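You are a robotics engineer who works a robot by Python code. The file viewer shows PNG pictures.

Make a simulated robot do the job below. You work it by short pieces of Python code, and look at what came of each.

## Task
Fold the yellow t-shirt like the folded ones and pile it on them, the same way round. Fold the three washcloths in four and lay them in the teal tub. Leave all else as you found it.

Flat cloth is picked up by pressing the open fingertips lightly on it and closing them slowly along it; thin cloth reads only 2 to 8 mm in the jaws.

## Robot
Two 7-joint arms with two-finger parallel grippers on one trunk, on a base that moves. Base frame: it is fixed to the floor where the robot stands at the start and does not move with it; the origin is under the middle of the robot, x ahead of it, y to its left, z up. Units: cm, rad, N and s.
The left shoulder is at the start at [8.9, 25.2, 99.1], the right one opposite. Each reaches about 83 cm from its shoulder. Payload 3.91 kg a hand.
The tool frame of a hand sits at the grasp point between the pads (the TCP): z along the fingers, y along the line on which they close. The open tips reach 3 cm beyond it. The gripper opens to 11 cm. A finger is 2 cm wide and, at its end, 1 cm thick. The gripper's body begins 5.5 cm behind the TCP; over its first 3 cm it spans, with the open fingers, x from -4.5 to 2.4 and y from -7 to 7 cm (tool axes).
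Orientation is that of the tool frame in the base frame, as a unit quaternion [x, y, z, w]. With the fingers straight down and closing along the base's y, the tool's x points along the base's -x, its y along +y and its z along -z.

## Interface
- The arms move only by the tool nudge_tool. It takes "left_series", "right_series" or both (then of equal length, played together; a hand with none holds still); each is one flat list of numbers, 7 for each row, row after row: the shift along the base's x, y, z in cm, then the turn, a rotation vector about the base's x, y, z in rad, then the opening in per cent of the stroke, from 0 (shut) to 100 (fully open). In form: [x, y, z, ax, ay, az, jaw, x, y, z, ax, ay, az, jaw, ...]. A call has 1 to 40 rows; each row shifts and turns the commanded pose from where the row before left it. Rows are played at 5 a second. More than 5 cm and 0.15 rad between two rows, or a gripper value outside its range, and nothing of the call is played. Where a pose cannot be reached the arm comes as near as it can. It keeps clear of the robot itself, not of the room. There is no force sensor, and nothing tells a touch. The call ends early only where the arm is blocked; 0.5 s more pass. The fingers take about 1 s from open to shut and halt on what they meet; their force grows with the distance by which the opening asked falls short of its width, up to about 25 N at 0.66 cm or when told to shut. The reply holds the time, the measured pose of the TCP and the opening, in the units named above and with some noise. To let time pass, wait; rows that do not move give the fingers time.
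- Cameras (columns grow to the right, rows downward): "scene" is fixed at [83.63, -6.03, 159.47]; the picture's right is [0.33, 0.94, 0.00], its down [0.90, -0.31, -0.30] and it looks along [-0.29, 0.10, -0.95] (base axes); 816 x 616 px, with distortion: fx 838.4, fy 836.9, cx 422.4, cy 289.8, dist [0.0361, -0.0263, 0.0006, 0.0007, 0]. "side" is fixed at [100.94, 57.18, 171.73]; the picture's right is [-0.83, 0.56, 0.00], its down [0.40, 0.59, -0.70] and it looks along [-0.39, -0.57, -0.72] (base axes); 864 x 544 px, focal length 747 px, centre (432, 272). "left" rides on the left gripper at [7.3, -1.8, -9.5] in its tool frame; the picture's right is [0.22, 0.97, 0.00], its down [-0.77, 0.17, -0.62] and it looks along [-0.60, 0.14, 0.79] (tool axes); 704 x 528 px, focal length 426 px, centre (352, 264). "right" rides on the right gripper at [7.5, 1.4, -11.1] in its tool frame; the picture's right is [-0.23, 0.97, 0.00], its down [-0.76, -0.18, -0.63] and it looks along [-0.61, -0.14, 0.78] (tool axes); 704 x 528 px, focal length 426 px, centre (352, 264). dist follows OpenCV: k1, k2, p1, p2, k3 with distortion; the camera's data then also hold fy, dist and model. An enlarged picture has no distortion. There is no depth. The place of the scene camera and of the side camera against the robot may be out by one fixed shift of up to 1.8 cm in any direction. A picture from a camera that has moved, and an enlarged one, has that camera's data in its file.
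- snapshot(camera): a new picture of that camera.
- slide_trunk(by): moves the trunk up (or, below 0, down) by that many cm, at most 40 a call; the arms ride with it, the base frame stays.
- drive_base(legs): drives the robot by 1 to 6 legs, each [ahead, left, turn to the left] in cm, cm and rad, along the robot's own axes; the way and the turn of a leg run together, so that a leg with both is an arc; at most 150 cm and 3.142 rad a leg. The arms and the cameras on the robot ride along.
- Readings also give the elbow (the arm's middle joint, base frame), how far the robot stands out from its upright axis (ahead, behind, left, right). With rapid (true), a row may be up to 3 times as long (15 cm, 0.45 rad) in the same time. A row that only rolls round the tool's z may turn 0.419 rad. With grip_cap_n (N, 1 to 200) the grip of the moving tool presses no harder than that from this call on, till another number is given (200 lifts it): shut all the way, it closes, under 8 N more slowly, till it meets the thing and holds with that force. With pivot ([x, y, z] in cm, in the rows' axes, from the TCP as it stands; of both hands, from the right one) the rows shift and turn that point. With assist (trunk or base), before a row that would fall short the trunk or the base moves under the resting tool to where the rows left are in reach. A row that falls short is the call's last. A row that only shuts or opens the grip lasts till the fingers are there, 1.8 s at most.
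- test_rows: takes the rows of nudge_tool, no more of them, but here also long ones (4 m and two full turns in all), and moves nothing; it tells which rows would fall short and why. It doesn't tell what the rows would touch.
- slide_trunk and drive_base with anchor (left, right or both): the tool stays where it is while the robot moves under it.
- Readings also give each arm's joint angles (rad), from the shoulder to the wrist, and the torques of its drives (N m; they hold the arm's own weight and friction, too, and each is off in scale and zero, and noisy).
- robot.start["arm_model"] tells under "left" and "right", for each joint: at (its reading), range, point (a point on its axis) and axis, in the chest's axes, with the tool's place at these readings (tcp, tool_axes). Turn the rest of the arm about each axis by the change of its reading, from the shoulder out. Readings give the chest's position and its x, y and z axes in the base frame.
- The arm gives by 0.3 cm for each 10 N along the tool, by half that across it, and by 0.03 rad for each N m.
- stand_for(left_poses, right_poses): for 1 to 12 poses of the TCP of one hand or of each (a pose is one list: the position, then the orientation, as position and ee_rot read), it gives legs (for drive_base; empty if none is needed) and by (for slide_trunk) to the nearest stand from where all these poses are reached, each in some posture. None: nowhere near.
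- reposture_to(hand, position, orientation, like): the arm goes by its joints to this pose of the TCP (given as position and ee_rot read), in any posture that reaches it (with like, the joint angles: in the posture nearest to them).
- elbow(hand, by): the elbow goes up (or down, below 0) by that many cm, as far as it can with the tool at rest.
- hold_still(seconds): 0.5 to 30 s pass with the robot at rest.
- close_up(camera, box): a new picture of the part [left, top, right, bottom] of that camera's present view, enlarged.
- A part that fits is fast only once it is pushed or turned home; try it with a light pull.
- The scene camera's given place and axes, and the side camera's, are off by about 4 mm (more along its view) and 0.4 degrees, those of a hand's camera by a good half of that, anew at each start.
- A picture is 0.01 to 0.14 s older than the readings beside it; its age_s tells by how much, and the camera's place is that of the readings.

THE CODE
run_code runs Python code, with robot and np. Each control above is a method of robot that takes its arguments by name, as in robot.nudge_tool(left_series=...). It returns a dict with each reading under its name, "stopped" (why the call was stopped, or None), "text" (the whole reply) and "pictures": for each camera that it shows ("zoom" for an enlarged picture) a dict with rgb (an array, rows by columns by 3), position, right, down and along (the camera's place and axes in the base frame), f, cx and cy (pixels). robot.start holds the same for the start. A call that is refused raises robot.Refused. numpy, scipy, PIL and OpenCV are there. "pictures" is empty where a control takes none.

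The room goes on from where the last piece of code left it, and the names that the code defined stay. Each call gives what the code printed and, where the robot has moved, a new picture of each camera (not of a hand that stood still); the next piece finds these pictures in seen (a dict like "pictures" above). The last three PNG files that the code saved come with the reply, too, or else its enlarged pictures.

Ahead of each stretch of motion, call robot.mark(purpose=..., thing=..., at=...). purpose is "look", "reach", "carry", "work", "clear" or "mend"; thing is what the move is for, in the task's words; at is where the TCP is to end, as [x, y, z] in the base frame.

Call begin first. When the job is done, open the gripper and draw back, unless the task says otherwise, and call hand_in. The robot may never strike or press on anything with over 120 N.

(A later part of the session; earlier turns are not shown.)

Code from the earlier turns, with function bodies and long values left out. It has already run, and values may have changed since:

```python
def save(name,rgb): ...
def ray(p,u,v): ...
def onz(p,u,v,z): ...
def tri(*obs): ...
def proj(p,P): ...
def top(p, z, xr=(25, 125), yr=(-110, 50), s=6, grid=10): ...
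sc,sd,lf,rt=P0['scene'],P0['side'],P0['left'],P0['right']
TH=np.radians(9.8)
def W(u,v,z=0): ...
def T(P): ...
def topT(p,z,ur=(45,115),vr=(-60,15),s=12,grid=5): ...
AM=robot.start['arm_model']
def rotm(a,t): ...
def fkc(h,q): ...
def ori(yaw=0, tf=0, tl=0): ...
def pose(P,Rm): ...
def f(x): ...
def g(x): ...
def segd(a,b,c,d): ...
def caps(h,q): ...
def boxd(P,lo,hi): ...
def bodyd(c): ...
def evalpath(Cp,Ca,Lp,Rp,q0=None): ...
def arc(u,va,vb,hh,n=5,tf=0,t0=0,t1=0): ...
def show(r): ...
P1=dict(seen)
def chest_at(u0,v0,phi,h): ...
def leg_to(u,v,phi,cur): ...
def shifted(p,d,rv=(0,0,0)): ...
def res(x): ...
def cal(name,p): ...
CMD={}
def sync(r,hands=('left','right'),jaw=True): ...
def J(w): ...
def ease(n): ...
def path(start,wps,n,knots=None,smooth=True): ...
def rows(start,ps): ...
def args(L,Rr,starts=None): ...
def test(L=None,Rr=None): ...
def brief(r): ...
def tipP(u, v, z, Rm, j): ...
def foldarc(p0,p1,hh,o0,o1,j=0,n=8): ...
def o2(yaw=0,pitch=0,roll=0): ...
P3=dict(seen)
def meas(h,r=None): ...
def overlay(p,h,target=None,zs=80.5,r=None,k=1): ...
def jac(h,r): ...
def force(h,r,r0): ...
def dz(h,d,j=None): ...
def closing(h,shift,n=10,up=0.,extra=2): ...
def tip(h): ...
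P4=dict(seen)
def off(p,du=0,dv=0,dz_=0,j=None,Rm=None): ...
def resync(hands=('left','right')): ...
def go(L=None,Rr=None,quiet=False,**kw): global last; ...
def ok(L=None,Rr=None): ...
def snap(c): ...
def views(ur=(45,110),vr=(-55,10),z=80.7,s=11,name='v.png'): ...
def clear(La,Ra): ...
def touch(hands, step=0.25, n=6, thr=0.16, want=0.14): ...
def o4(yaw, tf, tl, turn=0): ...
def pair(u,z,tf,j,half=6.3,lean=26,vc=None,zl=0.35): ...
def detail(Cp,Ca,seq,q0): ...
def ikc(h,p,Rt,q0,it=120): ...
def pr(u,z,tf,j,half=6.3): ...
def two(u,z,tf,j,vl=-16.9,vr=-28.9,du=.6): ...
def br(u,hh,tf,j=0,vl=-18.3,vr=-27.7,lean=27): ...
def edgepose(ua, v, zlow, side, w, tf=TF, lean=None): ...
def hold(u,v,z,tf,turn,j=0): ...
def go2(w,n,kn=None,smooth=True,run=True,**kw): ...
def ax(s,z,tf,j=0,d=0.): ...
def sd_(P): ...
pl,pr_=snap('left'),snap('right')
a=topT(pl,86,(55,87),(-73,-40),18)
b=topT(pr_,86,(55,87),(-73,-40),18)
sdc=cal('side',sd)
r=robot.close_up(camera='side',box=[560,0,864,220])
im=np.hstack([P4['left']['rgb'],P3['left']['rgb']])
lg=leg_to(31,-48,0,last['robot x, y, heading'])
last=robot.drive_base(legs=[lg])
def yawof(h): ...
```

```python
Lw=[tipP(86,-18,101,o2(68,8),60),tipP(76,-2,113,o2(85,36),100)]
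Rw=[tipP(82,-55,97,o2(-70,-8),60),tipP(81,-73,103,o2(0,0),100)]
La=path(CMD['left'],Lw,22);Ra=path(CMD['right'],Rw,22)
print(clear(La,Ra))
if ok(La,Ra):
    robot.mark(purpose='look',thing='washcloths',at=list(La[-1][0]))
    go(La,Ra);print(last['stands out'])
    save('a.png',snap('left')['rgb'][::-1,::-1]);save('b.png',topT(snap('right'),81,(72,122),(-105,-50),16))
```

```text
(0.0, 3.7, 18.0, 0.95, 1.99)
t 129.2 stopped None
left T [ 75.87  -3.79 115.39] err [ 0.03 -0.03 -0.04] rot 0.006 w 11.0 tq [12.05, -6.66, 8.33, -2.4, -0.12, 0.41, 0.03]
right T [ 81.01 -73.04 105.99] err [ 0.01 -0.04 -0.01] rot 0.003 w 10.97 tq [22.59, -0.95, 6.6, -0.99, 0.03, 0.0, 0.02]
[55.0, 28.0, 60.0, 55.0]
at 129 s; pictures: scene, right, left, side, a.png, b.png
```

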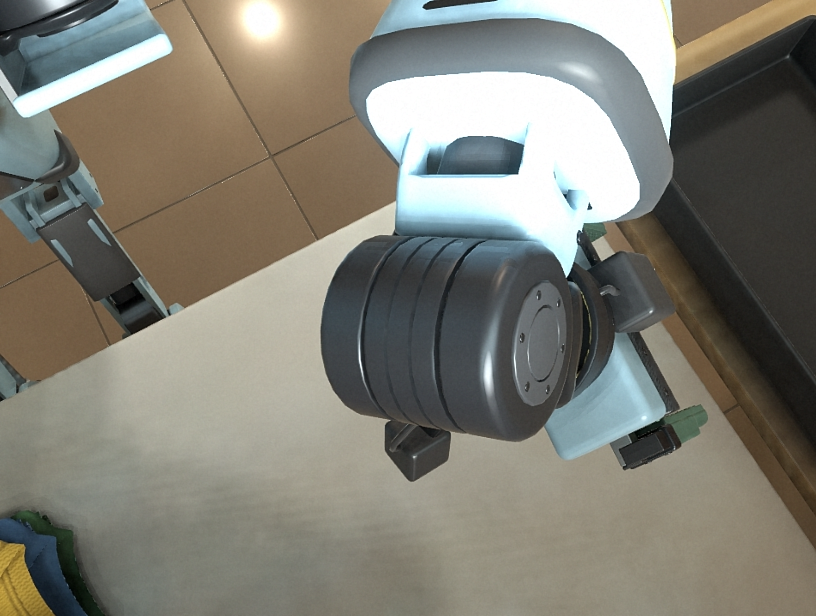

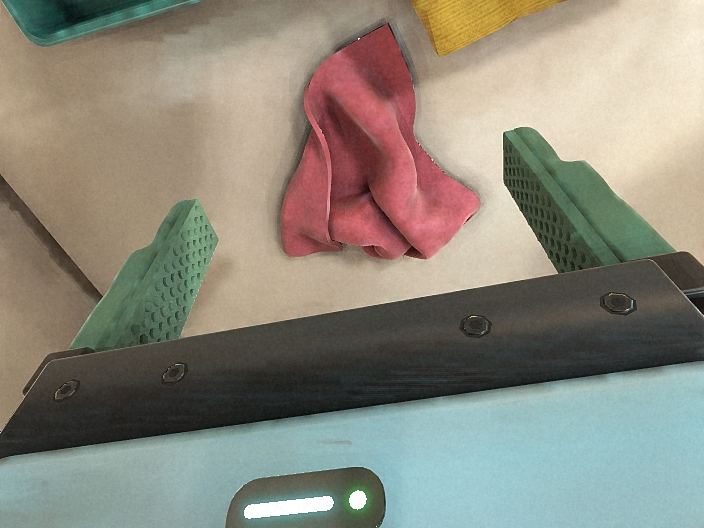

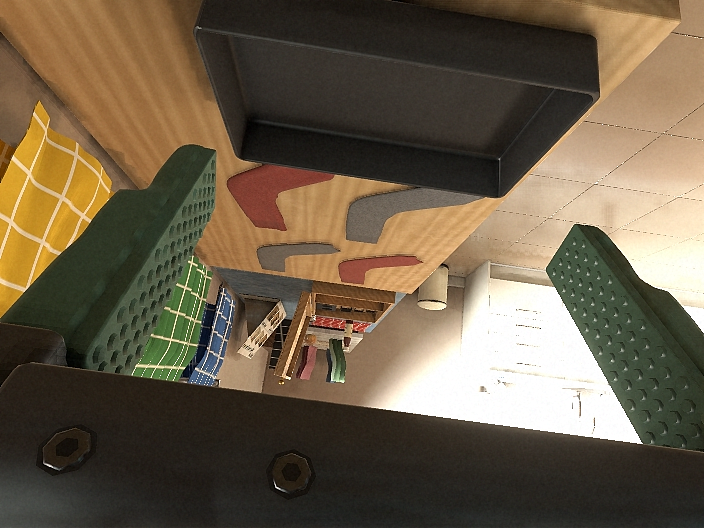

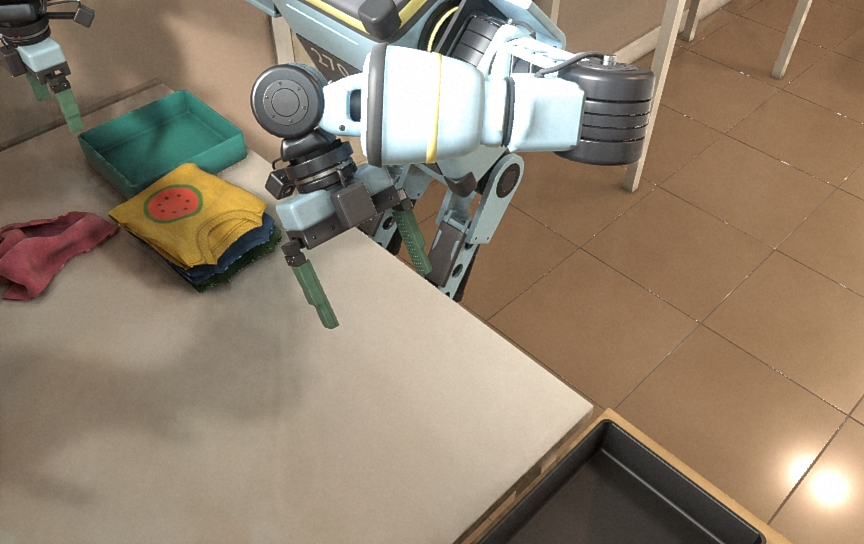

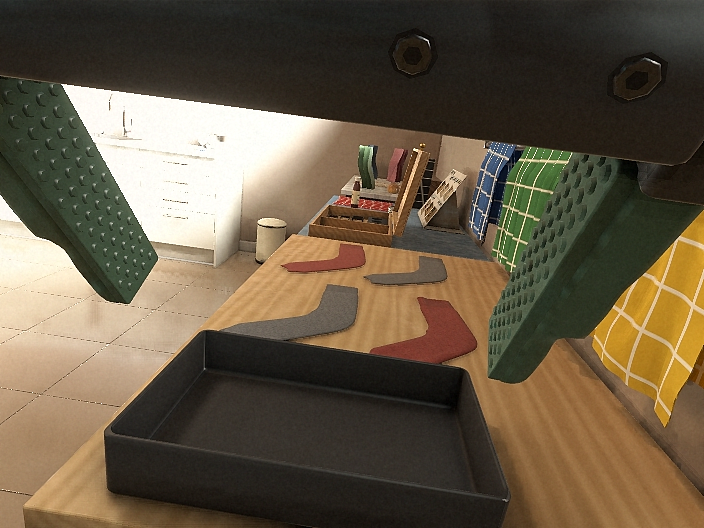

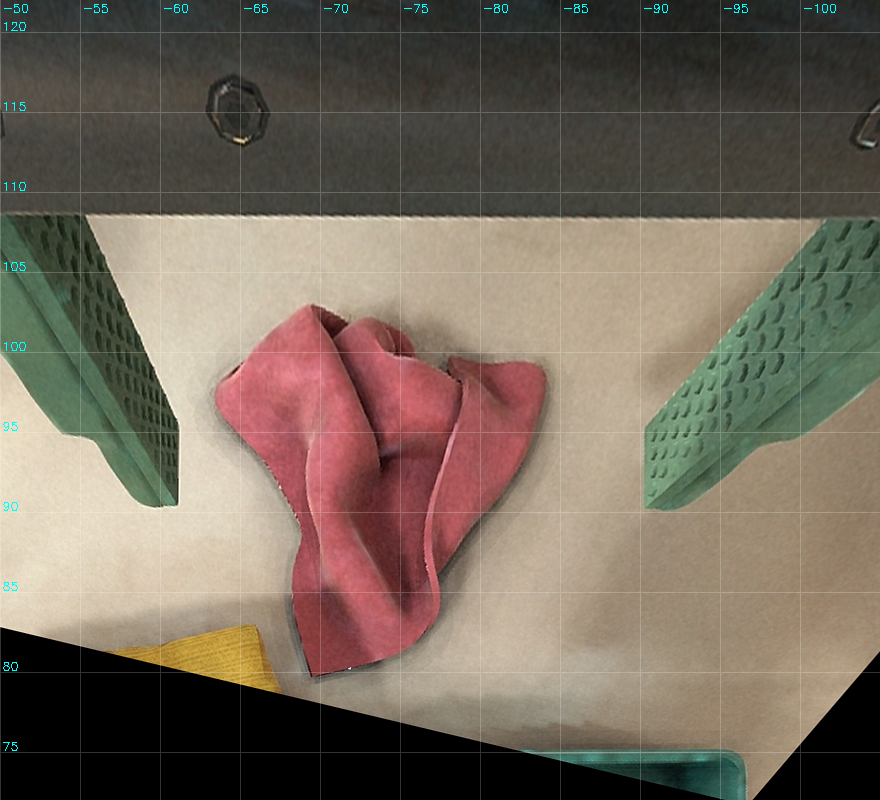

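```python
P7=dict(seen)
r=robot.close_up(camera='left',box=[170,250,450,420]);save('a.png',r['pictures']['zoom']['rgb'][::-1,::-1])
r=robot.close_up(camera='right',box=[250,10,510,280]);zr=r['pictures']['zoom'];save('b.png',zr['rgb'][::-1,::-1])
r=robot.close_up(camera='side',box=[0,150,300,310]);zs=r['pictures']['zoom'];save('c.png',zs['rgb'])
print(last['text'])
```

```text
t: 129.2
left_position: [75.41, 9.18, 115.39]
left_ee_rot: [0.701, -0.642, -0.228, -0.211]
left_gripper_width: 11.0
left_joint angles: [2.754, 1.051, -2.056, 1.927, -1.695, 2.012, -0.995]
left_joint torques: [12.05, -6.66, 8.33, -2.4, -0.12, 0.41, 0.03]
left_elbow: [49.91, 13.6, 127.81]
right_position: [92.26, -58.19, 105.99]
right_ee_rot: [-0.084, 0.996, 0.001, 0.0]
right_gripper_width: 10.97
right_joint angles: [2.138, 0.852, -1.485, 1.789, -1.438, 1.735, -2.18]
right_joint torques: [22.59, -0.95, 6.6, -0.99, 0.03, 0.0, 0.02]
right_elbow: [76.61, -84.3, 119.51]
left joints allow a turn about the tool's z of: [1.92, -4.014]
right joints allow a turn about the tool's z of: [5.236, -0.698]
trunk travel left (down, up): [-42.0, 9.4]
robot x, y, heading: [39.05, -42.01, 0.175]
stands out: [55.0, 28.0, 60.0, 55.0]
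chest position: [42.85, -41.27, 116.77]
chest axes: [[0.8957, 0.1589, -0.4154], [-0.1747, 0.9846, 0.0], [0.409, 0.0726, 0.9097]]
at 129 s; pictures: a.png, b.png, c.png
```

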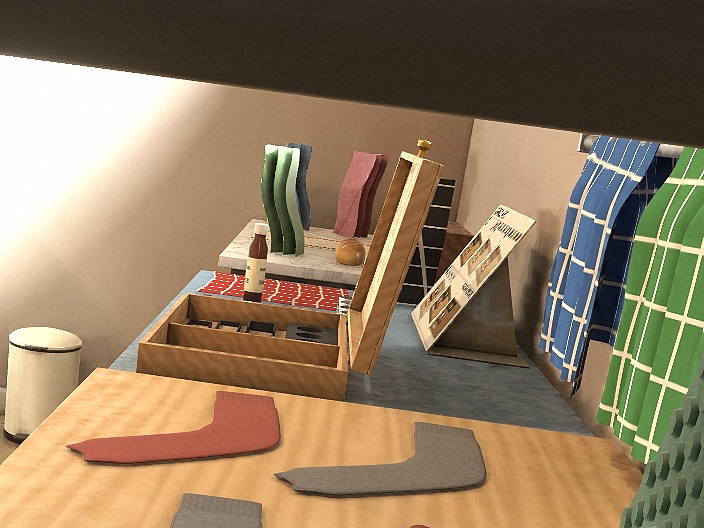

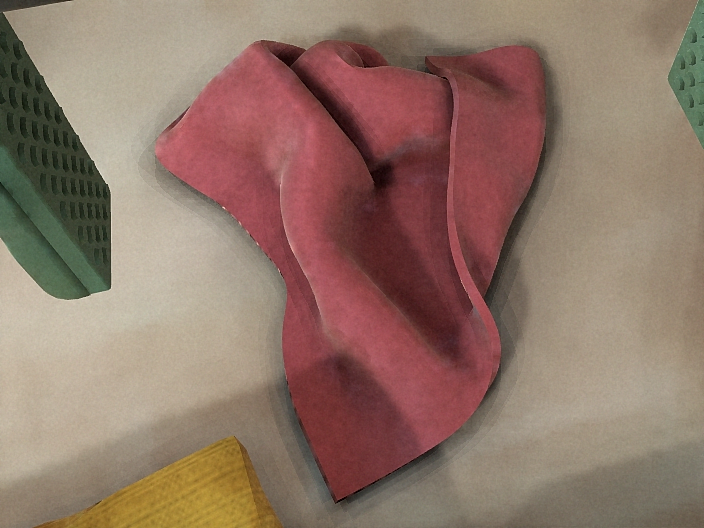

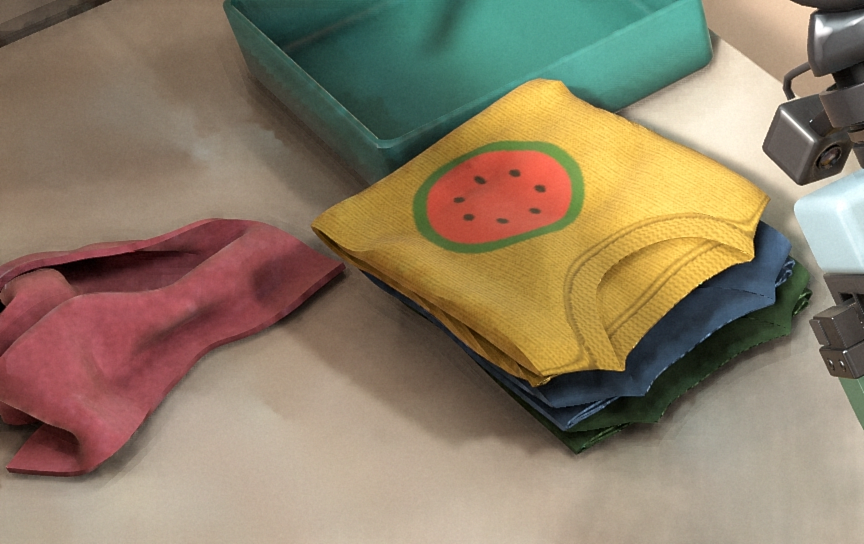

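```python
r=robot.close_up(camera='left',box=[280,315,380,390]);zf=r['pictures']['zoom'];save('a.png',zf['rgb'][::-1,::-1])
L7=P7['left']
print(T(L7['position']))
for n,px,z_ in[('bench far L',(413,293),77),('bin foot',(432,265),0),('marble corner',(363,337),78),('cloth base',(337,345),78),('sink foot',(488,262),0)]:print(n,T(onz(L7,*px,z_)))
r=robot.close_up(camera='left',box=[0,60,260,400]);save('b.png',r['pictures']['zoom']['rgb'][::-1,::-1])
r=robot.close_up(camera='left',box=[400,230,704,460]);save('c.png',r['pictures']['zoom']['rgb'][::-1,::-1])
```

```text
[ 77.94 -14.16 118.38]
bench far L [ 42.55 155.9   77.  ]
bin foot [-13.79 353.99   0.  ]
marble corner [ 44.45 320.82  78.  ]
cloth base [ 59.76 416.66  78.  ]
sink foot [-53.71 322.06  -0.  ]
at 129 s; pictures: a.png, b.png, c.png
```

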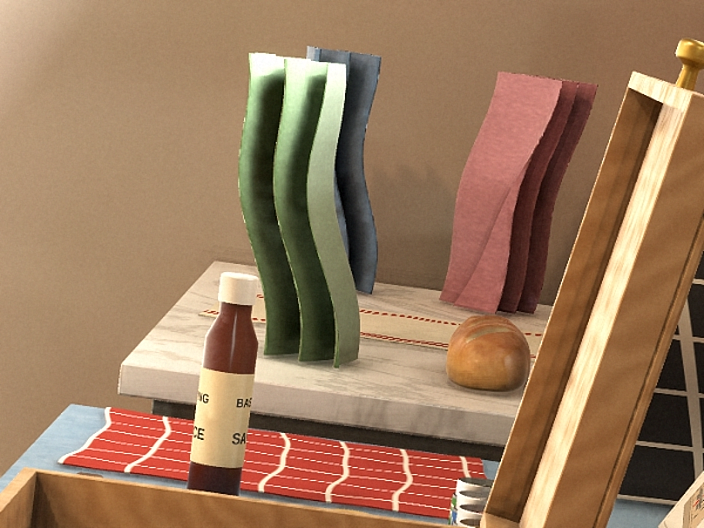

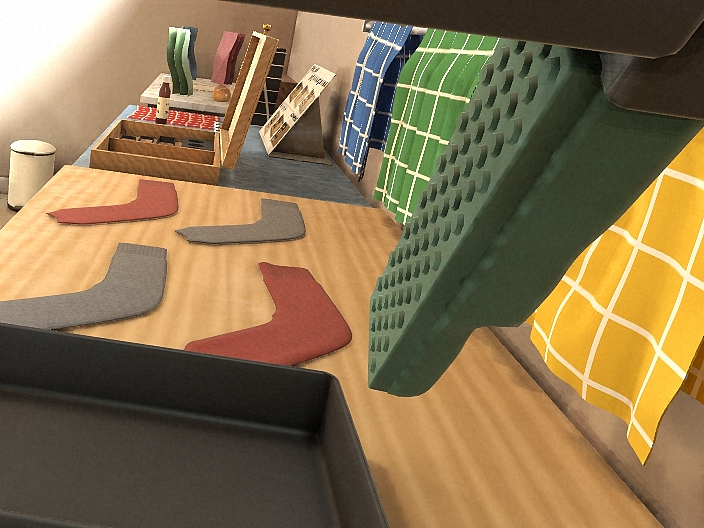

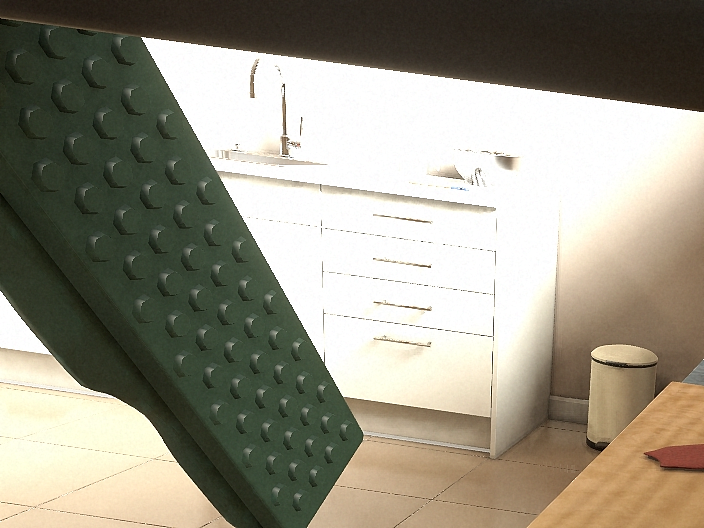

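```python
w1=tipP(58,16,114,o2(135,43),100);w2=tipP(40,22,114,o2(185,45),100)
La=path(CMD['left'],[w1],9);Lb=path(w1,[w2],9)
print(clear(La+Lb,None))
if ok(La+Lb):
    robot.mark(purpose='look',thing='washcloths',at=list(w2[0]))
    go(La,quiet=True);V1=snap('left');save('a.png',V1['rgb'][::-1,::-1])
    go(Lb);V2=snap('left');save('b.png',V2['rgb'][::-1,::-1])
```

```text
(19.7, 38.4, 21.3, 0.05, 1.99)
TEST left hand would fall short: row 3, 4, 5, 6, 7, 8, 9, 10, 11, 12, 13, 14, 15, 16, 17, 18 (row 3: joint 1, 6 at its end (1 is at the shoulder); short by 2.6 cm and 0.087 rad; another posture of the arm reaches the last pose; with assist the robot looks for a place from which the rows are in reach)
at 129 s; pictures: scene, side
```

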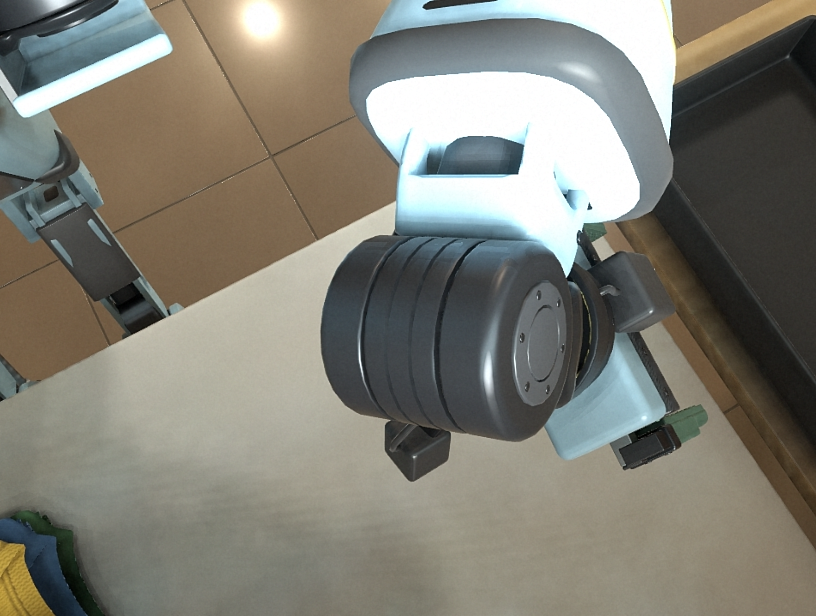

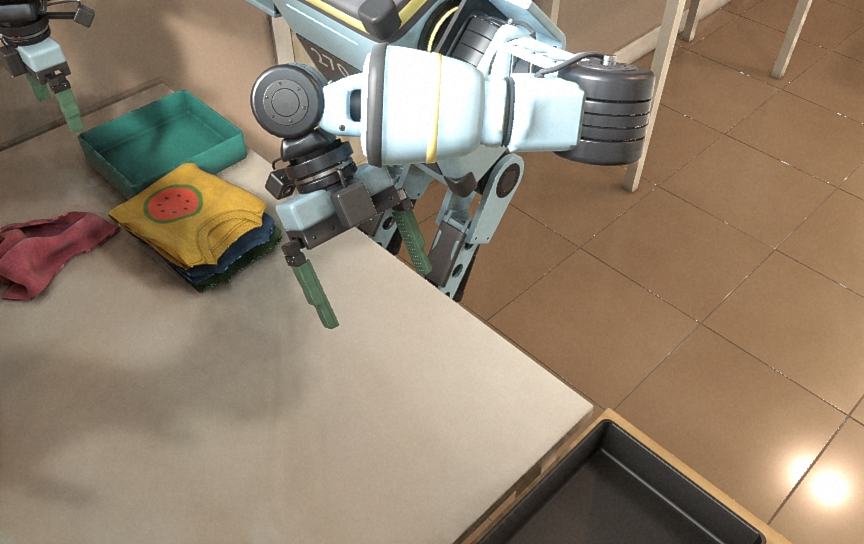

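```python
cands={
'A':[tipP(55,38,112,o2(115,45),100),tipP(12,42,112,o2(165,47),100)],
'B':[tipP(60,32,108,o2(100,45),100),tipP(35,48,108,o2(125,47),100),tipP(5,35,108,o2(175,47),100)],
'C':[tipP(60,28,104,o2(100,42),100),tipP(30,45,104,o2(130,47),100),tipP(0,28,104,o2(185,50),100)],
}
for k,w in cands.items():
    La=path(CMD['left'],w,24);print(k,clear(La,None));ok(La)
```

```text
A (0.8, 38.4, 22.1, 0.69, 1.99)
B (0.3, 38.4, 22.2, 0.81, 1.99)
C (0.0, 38.4, 22.2, 1.04, 1.99)
at 129 s; pictures: scene, side
```

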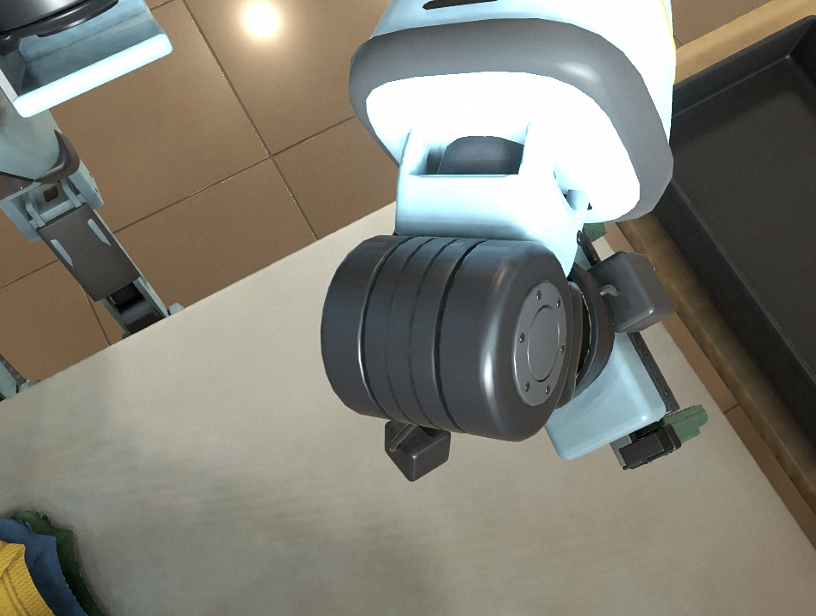

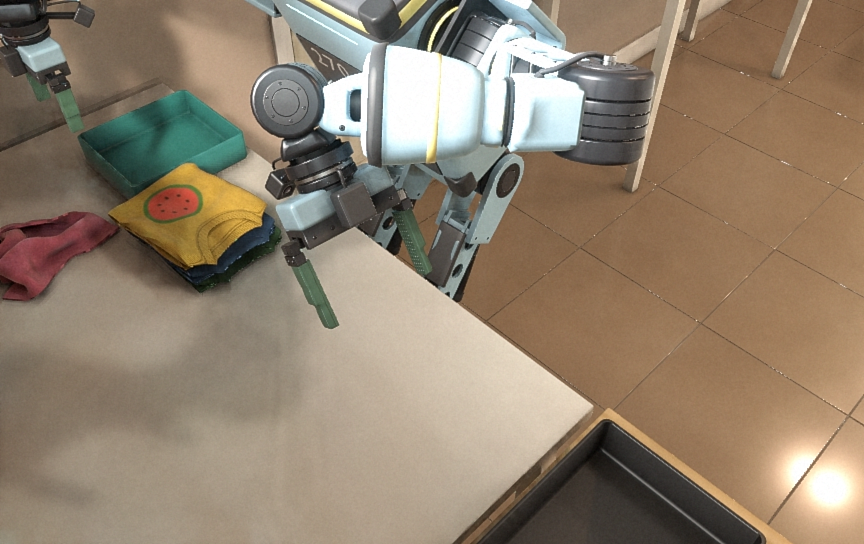

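```python
La=path(CMD['left'],[tipP(60,30,109,o2(100,45),100),tipP(35,46,108,o2(130,47),100)],20)
Lb=path(La[-1],[tipP(15,41,108,o2(158,48),100),tipP(0,28,108,o2(187,48),100)],12)
if ok(La+Lb):
    robot.mark(purpose='look',thing='washcloths',at=list(Lb[-1][0]))
    go(La,quiet=True);V1=snap('left');save('a.png',V1['rgb'][::-1,::-1])
    go(Lb);V2=snap('left');save('b.png',V2['rgb'][::-1,::-1])
```

```text
TEST left hand would fall short: row 6, 7, 8, 9, 10, 11, 12, 13, 14, 15, 16, 17, 18, 19, 20, 21, 22, 23, 24, 25, 26, 27, 28, 29, 30, 31, 32 (row 6: joint 1, 6 at its end (1 is at the shoulder); short by 4.1 cm and 0.035 rad; another posture of the arm reaches the last pose; with assist the robot looks for a place from which the rows are in reach)
at 129 s; pictures: scene, side
```

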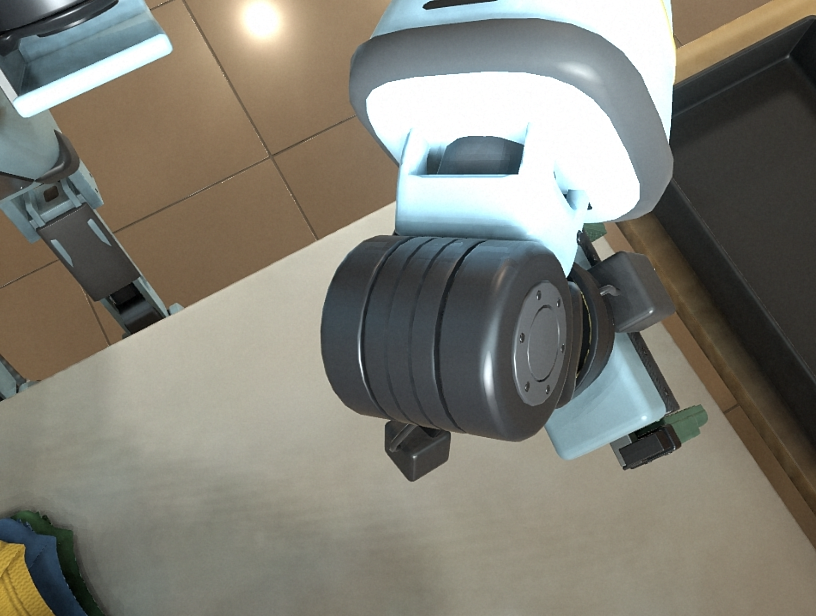

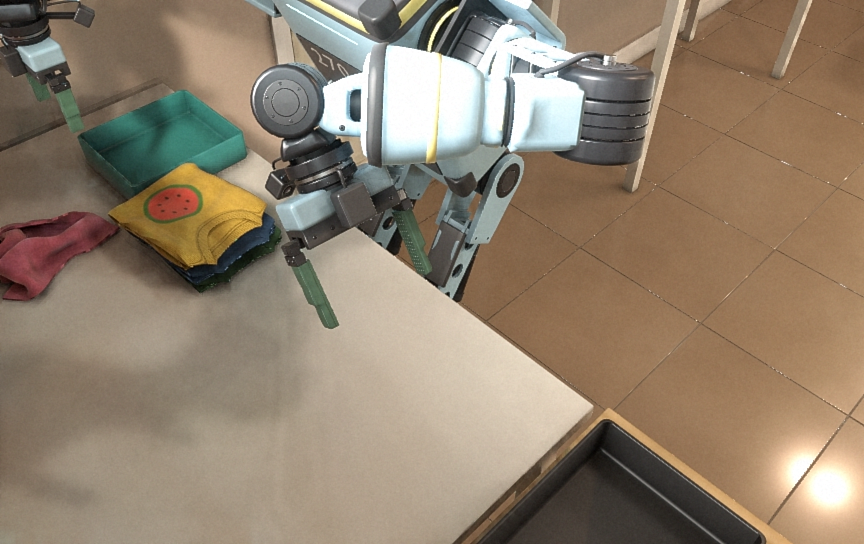

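```python
found=None
for z1,y1,p1 in[(106,88,36),(104,88,34),(102,85,34),(104,100,42),(100,85,30)]:
    La=path(CMD['left'],[tipP(64,24,z1,o2(y1,p1),100),tipP(50,40,z1,o2(105,42),100),tipP(30,46,106,o2(130,47),100)],21)
    Lb=path(La[-1],[tipP(12,40,106,o2(158,48),100),tipP(-2,27,106,o2(186,49),100)],12)
    if ok(La+Lb):found=(z1,y1,p1);break
print(found)
if found:
    robot.mark(purpose='look',thing='washcloths',at=list(Lb[-1][0]))
    go(La,quiet=True);V1=snap('left');save('a.png',V1['rgb'][::-1,::-1])
    go(Lb);V2=snap('left');save('b.png',V2['rgb'][::-1,::-1])
```

```text
(106, 88, 36)
t 136.6 stopped None
left T [  0.32  27.17 107.91] err [ 0.07 -0.06 -0.06] rot 0.004 w 11.0 tq [-11.36, 2.8, 8.22, -0.8, -0.34, 0.27, 0.05]
right T [ 81.03 -73.03 105.99] err [ 0.03 -0.03 -0.01] rot 0.005 w 10.97 tq [22.16, -0.71, 6.81, -1.39, 0.05, -0.01, -0.01]
at 137 s; pictures: scene, left, side, a.png, b.png
```

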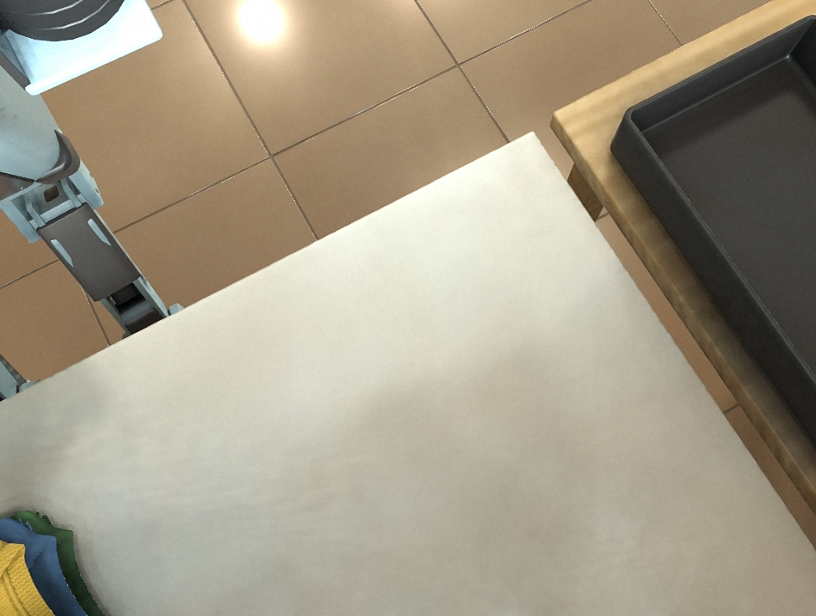

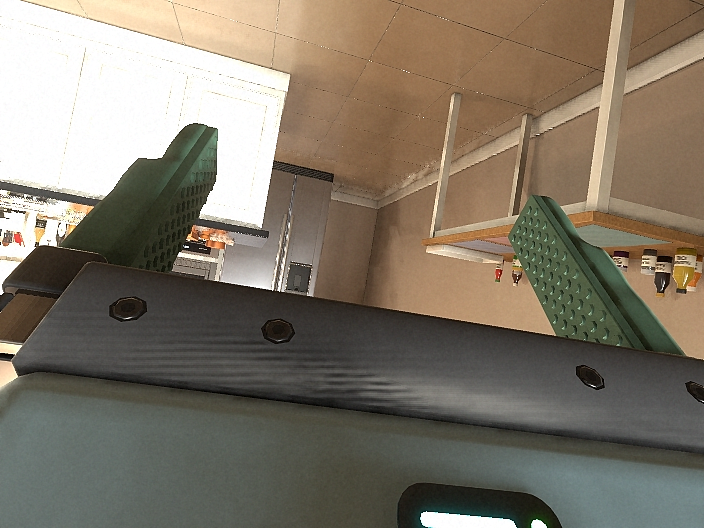

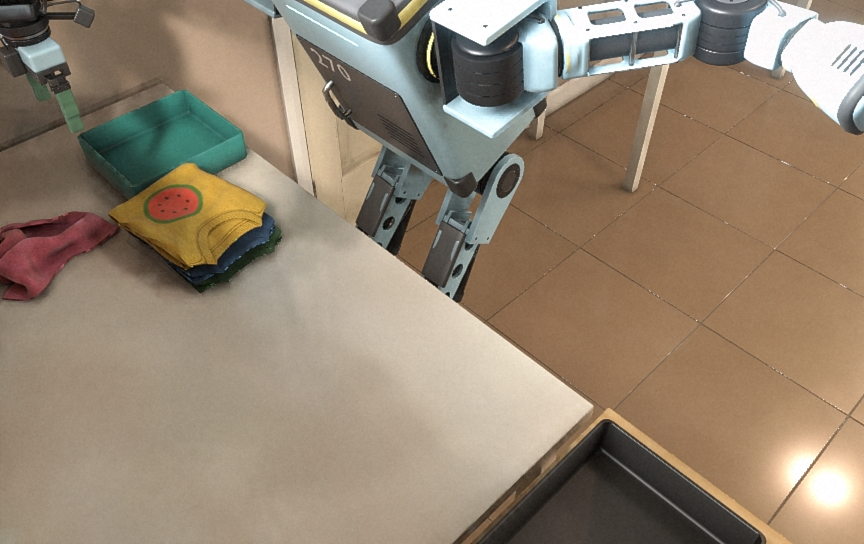

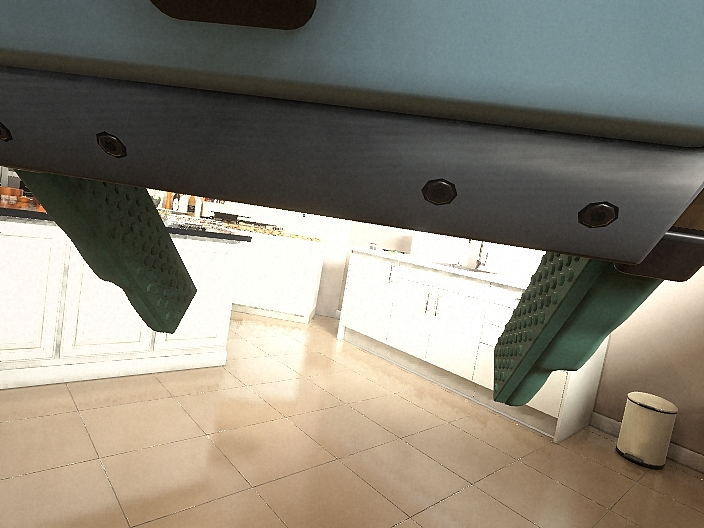

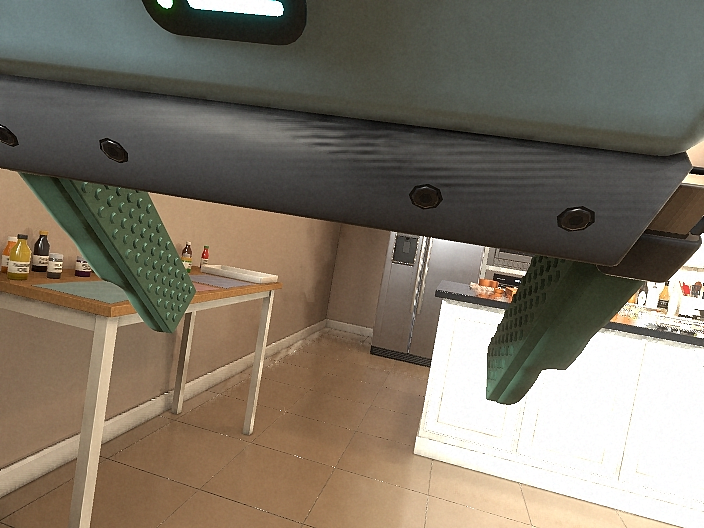

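```python
r=robot.close_up(camera='left',box=[410,190,560,302]);zb1=r['pictures']['zoom'];save('a.png',zb1['rgb'][::-1,::-1])
r=robot.close_up(camera='left',box=[554,195,704,307]);zb2=r['pictures']['zoom'];save('b.png',zb2['rgb'][::-1,::-1])
r=robot.close_up(camera='left',box=[0,150,290,330]);save('c.png',r['pictures']['zoom']['rgb'][::-1,::-1])
```

```text
at 137 s; pictures: a.png, b.png, c.png
```

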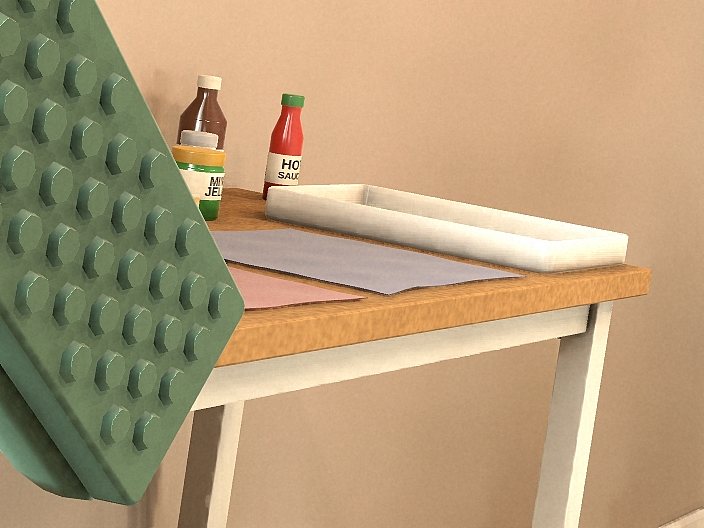

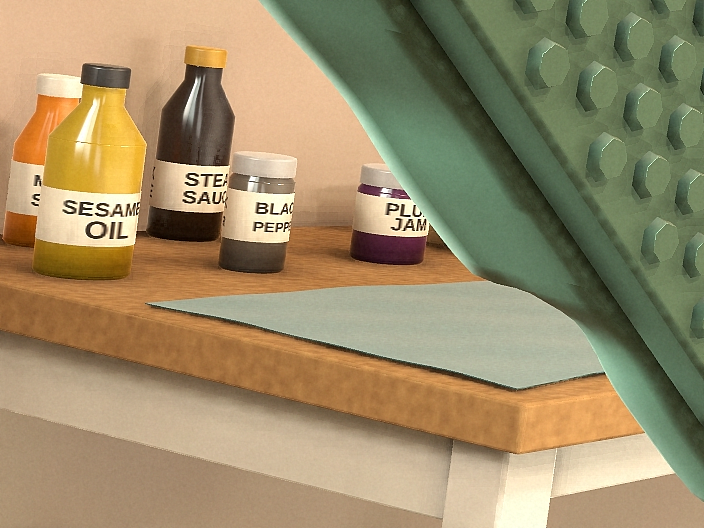

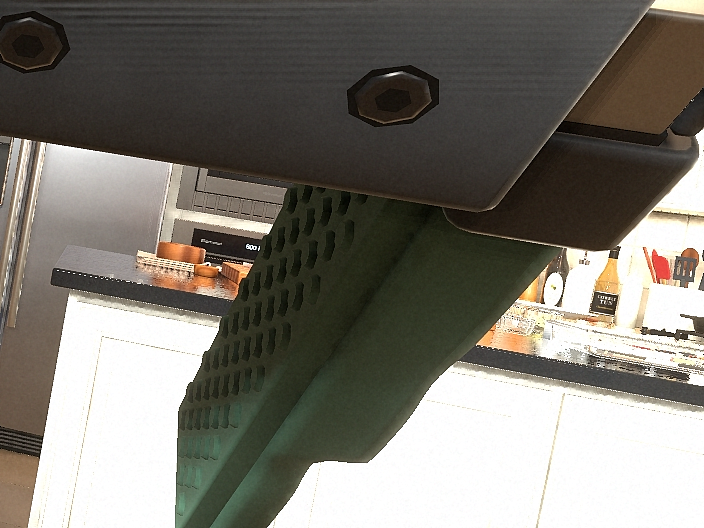

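```python
def lookpose(u,v,z,b,el=3,j=100): return (W(u,v,z),o2(b+180,-90-el),j)
Cp=np.array(last['chest position']);Ca=np.array(last['chest axes']).T
qc=np.array(last['left_joint angles']);print(qc)
S=[lookpose(2,16,150,203),lookpose(10,28,152,160),lookpose(24,38,155,118),lookpose(35,40,156,82)]
rng=np.random.default_rng(0);lo,hi=np.array(AM['left']['range']).T;sol=[]
for k in range(60):
    q=np.clip(qc+rng.normal(0,1.2,7),lo,hi);q,ep,er=ikc('left',Ca.T@(S[0][0]-Cp),Ca.T@S[0][1],q,200)
    if ep<.1 and er<.01:
        q2=q.copy();m=min((q-lo).min(),(hi-q).min());e=0
        for s_ in S[1:]:
            q2,ep,er=ikc('left',Ca.T@(s_[0]-Cp),Ca.T@s_[1],q2,200);e=max(e,ep+20*er);m=min(m,(q2-lo).min(),(hi-q2).min())
        sol.append((round(np.abs(q-qc).sum(),2),round(e,1),round(m,2),q.round(2),q2.round(2)))
for s_ in sorted(sol,key=lambda a:a[0])[:10]:print(*s_)
```

```text
[ 1.83  2.56 -1.55  1.2  -2.24  1.79 -1.35]
6.65 0.0 0.02 [ 0.42  2.55 -2.3   0.97 -1.2   1.38  1.44] [-0.01  2.54 -2.44  1.    2.03  0.81 -1.04]
6.65 0.0 0.02 [ 0.42  2.55 -2.3   0.97 -1.2   1.38  1.44] [-0.01  2.54 -2.44  1.    2.03  0.81 -1.04]
6.66 0.0 0.02 [ 0.41  2.54 -2.3   0.97 -1.2   1.38  1.44] [-0.01  2.54 -2.44  1.    2.03  0.81 -1.04]
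6.79 0.0 0.02 [ 0.4   2.53 -2.34  0.97 -1.15  1.35  1.43] [-0.01  2.54 -2.44  1.    2.03  0.81 -1.04]
7.55 0.0 0.02 [ 0.28  2.42 -2.55  0.97 -0.85  1.23  1.35] [-0.01  2.54 -2.44  1.    2.03  0.81 -1.04]
8.08 0.0 0.02 [ 1.66  2.24 -0.28  0.97 -1.03 -1.85 -2.59] [ 1.26  2.    0.32  1.    0.59 -1.1  -2.98]
8.95 2.7 0.02 [1.59 1.9  0.48 0.97 1.41 1.49 0.48] [ 0.04  2.03  2.55  0.82  2.84  1.16 -0.39]
9.05 2.7 0.02 [1.56 1.89 0.55 0.97 1.37 1.47 0.49] [ 0.04  2.03  2.55  0.82  2.84  1.16 -0.39]
9.09 2.7 0.02 [1.55 1.88 0.58 0.97 1.36 1.46 0.49] [ 0.04  2.03  2.55  0.82  2.84  1.16 -0.39]
at 137 s; pictures: none, as the robot has not moved
```

```python
found=None
for z1,v1 in[(122,50),(118,50),(114,50),(110,50)]:
    La=path(CMD['left'],[tipP(10,42,109,o2(140,48),100),tipP(22,v1,z1,o2(90,48),100)],18)
    if ok(La):found=z1;break
print(found)
if found:
    robot.mark(purpose='look',thing='washcloths',at=list(La[-1][0]))
    go(La);V3=snap('left');save('a.png',V3['rgb'][::-1,::-1])
    c_=proj(V3,W(75,350,90));print(c_,T(V3['position']))
    r=robot.close_up(camera='left',box=[c_[0]-70,c_[1]-52,c_[0]+70,c_[1]+53]);save('b.png',r['pictures']['zoom']['rgb'][::-1,::-1])
```

```text
122
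t 140.6 stopped None
left T [ 22.    47.74 124.06] err [-0.   -0.03  0.05] rot 0.002 w 11.0 tq [-6.19, 9.08, 5.99, 1.66, 0.13, -0.76, 0.12]
right T [ 81.02 -73.02 106.  ] err [ 0.02 -0.02  0.  ] rot 0.005 w 10.97 tq [22.23, -0.54, 6.77, -1.18, 0.04, -0.01, 0.02]
[221.24 223.52] [ 23.22  34.54 125.76]
at 141 s; pictures: scene, left, side, a.png, b.png
```

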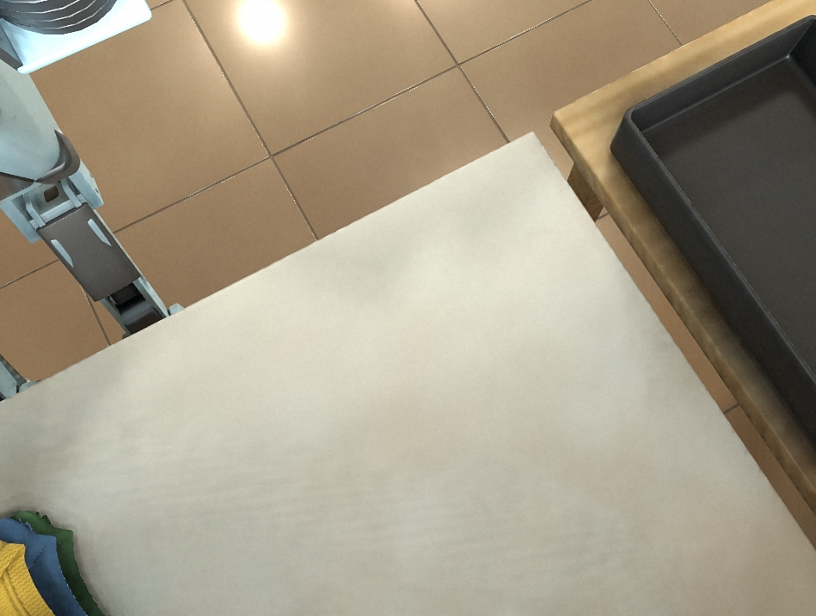

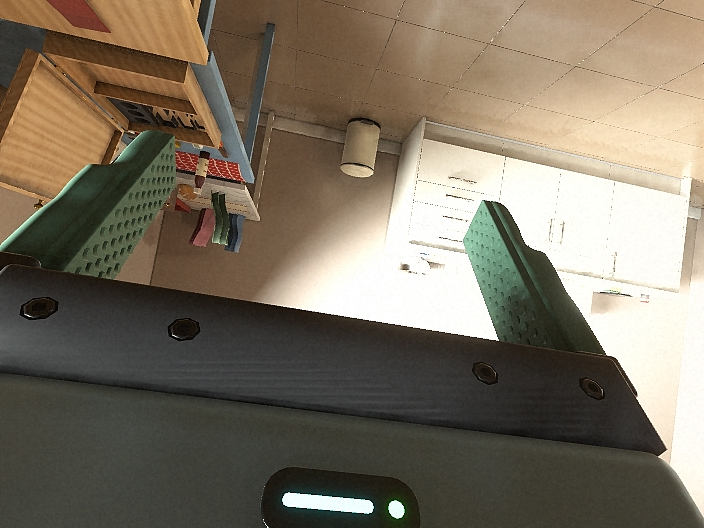

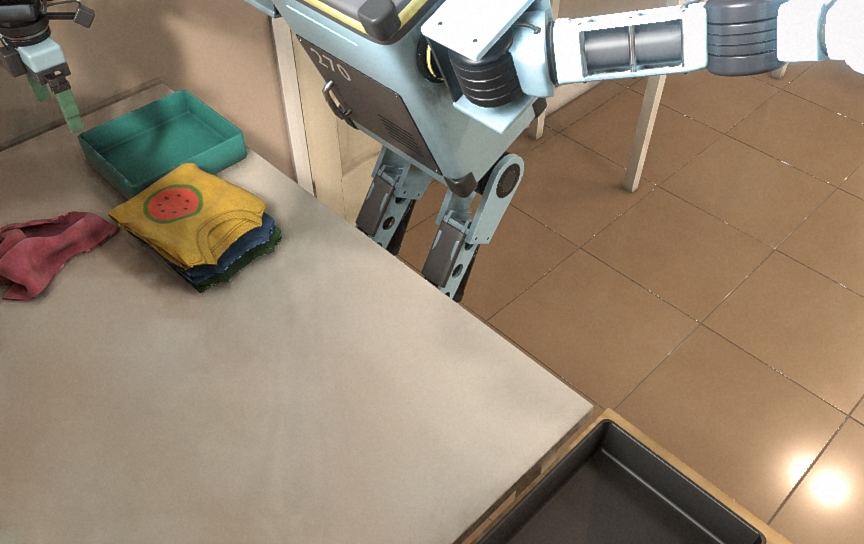

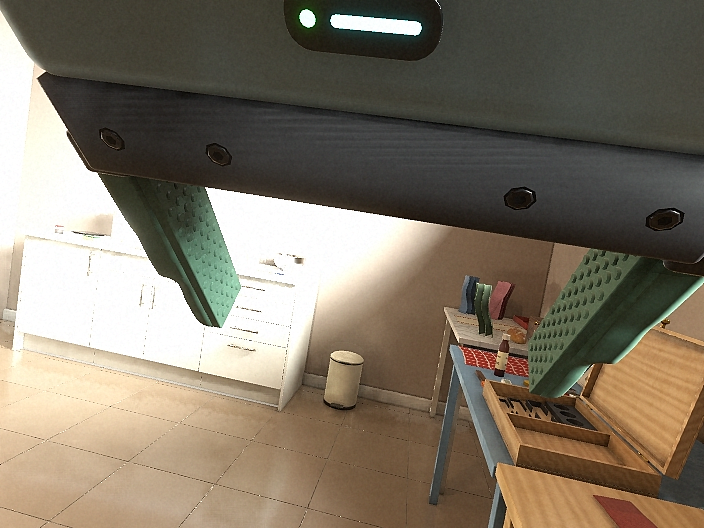

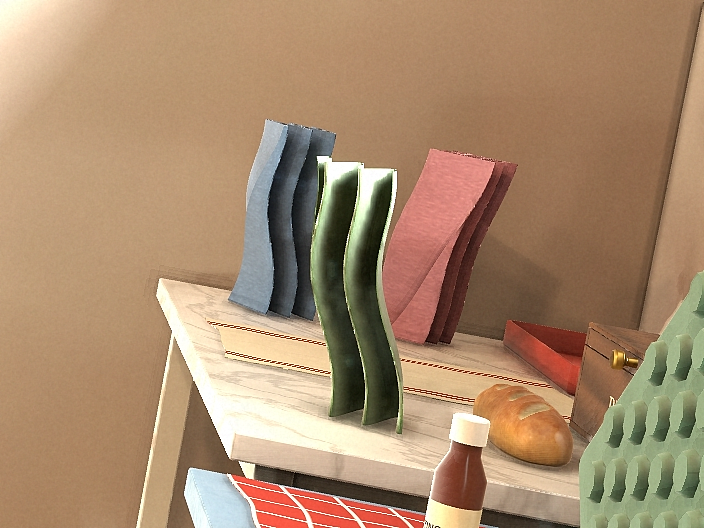

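```python
found=None
for (u1,v1,z1,y1,p1) in[(-14,8,126,205,40),(-14,8,120,205,42),(-16,4,116,205,43),(-14,10,114,200,44),(-10,18,112,195,45)]:
    La=path(CMD['left'],[tipP(4,40,(122+z1)/2,o2(145,46),100),tipP(u1,v1,z1,o2(y1,p1),100)],20)
    if ok(La):found=(u1,v1,z1,y1,p1);break
print(found)
if found:
    robot.mark(purpose='look',thing='washcloths',at=list(La[-1][0]))
    go(La);V4=snap('left');save('a.png',V4['rgb'][::-1,::-1])
    c_=proj(V4,W(-135,-80,90));print(c_,T(V4['position']))
    r=robot.close_up(camera='left',box=[c_[0]-150,c_[1]-112,c_[0]+150,c_[1]+113]);zb3=r['pictures']['zoom'];save('b.png',zb3['rgb'][::-1,::-1])
```

```text
TEST left hand would fall short: row 15, 16, 17, 18, 19, 20 (row 15: joint 2, 6 at its end (1 is at the shoulder); short by 0.5 cm and 0.017 rad; another posture of the arm reaches the last pose; with assist the robot looks for a place from which the rows are in reach)
TEST left hand would fall short: row 18, 19, 20 (row 18: joint 2, 3 at its end (1 is at the shoulder); short by 1.6 cm and 0.035 rad; another posture of the arm reaches the last pose; with assist the robot looks for a place from which the rows are in reach)
TEST left hand would fall short: row 17, 18, 19, 20 (row 17: joint 2, 3 at its end (1 is at the shoulder); short by 2.2 cm and 0.052 rad; another posture of the arm reaches the last pose; with assist the robot looks for a place from which the rows are in reach)
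TEST left hand would fall short: row 20 (row 20: joint 2, 3 at its end (1 is at the shoulder); short by 1.4 cm and 0.035 rad; another posture of the arm reaches the last pose; with assist the robot looks for a place from which the rows are in reach)
(-10, 18, 112, 195, 45)
t 145.5 stopped None
left T [ -7.88  18.46 114.1 ] err [ 0.07 -0.09 -0.02] rot 0.005 w 11.0 tq [-9.98, 13.29, 0.41, -6.7, -0.33, 0.05, 0.05]
right T [ 81.02 -73.02 105.98] err [ 0.02 -0.02 -0.02] rot 0.005 w 10.97 tq [22.89, -0.4, 6.84, -1.09, 0.07, 0.02, 0.01]
[449.06 264.  ] [  4.65  22.81 116.41]
at 146 s; pictures: scene, left, side, a.png, b.png
```

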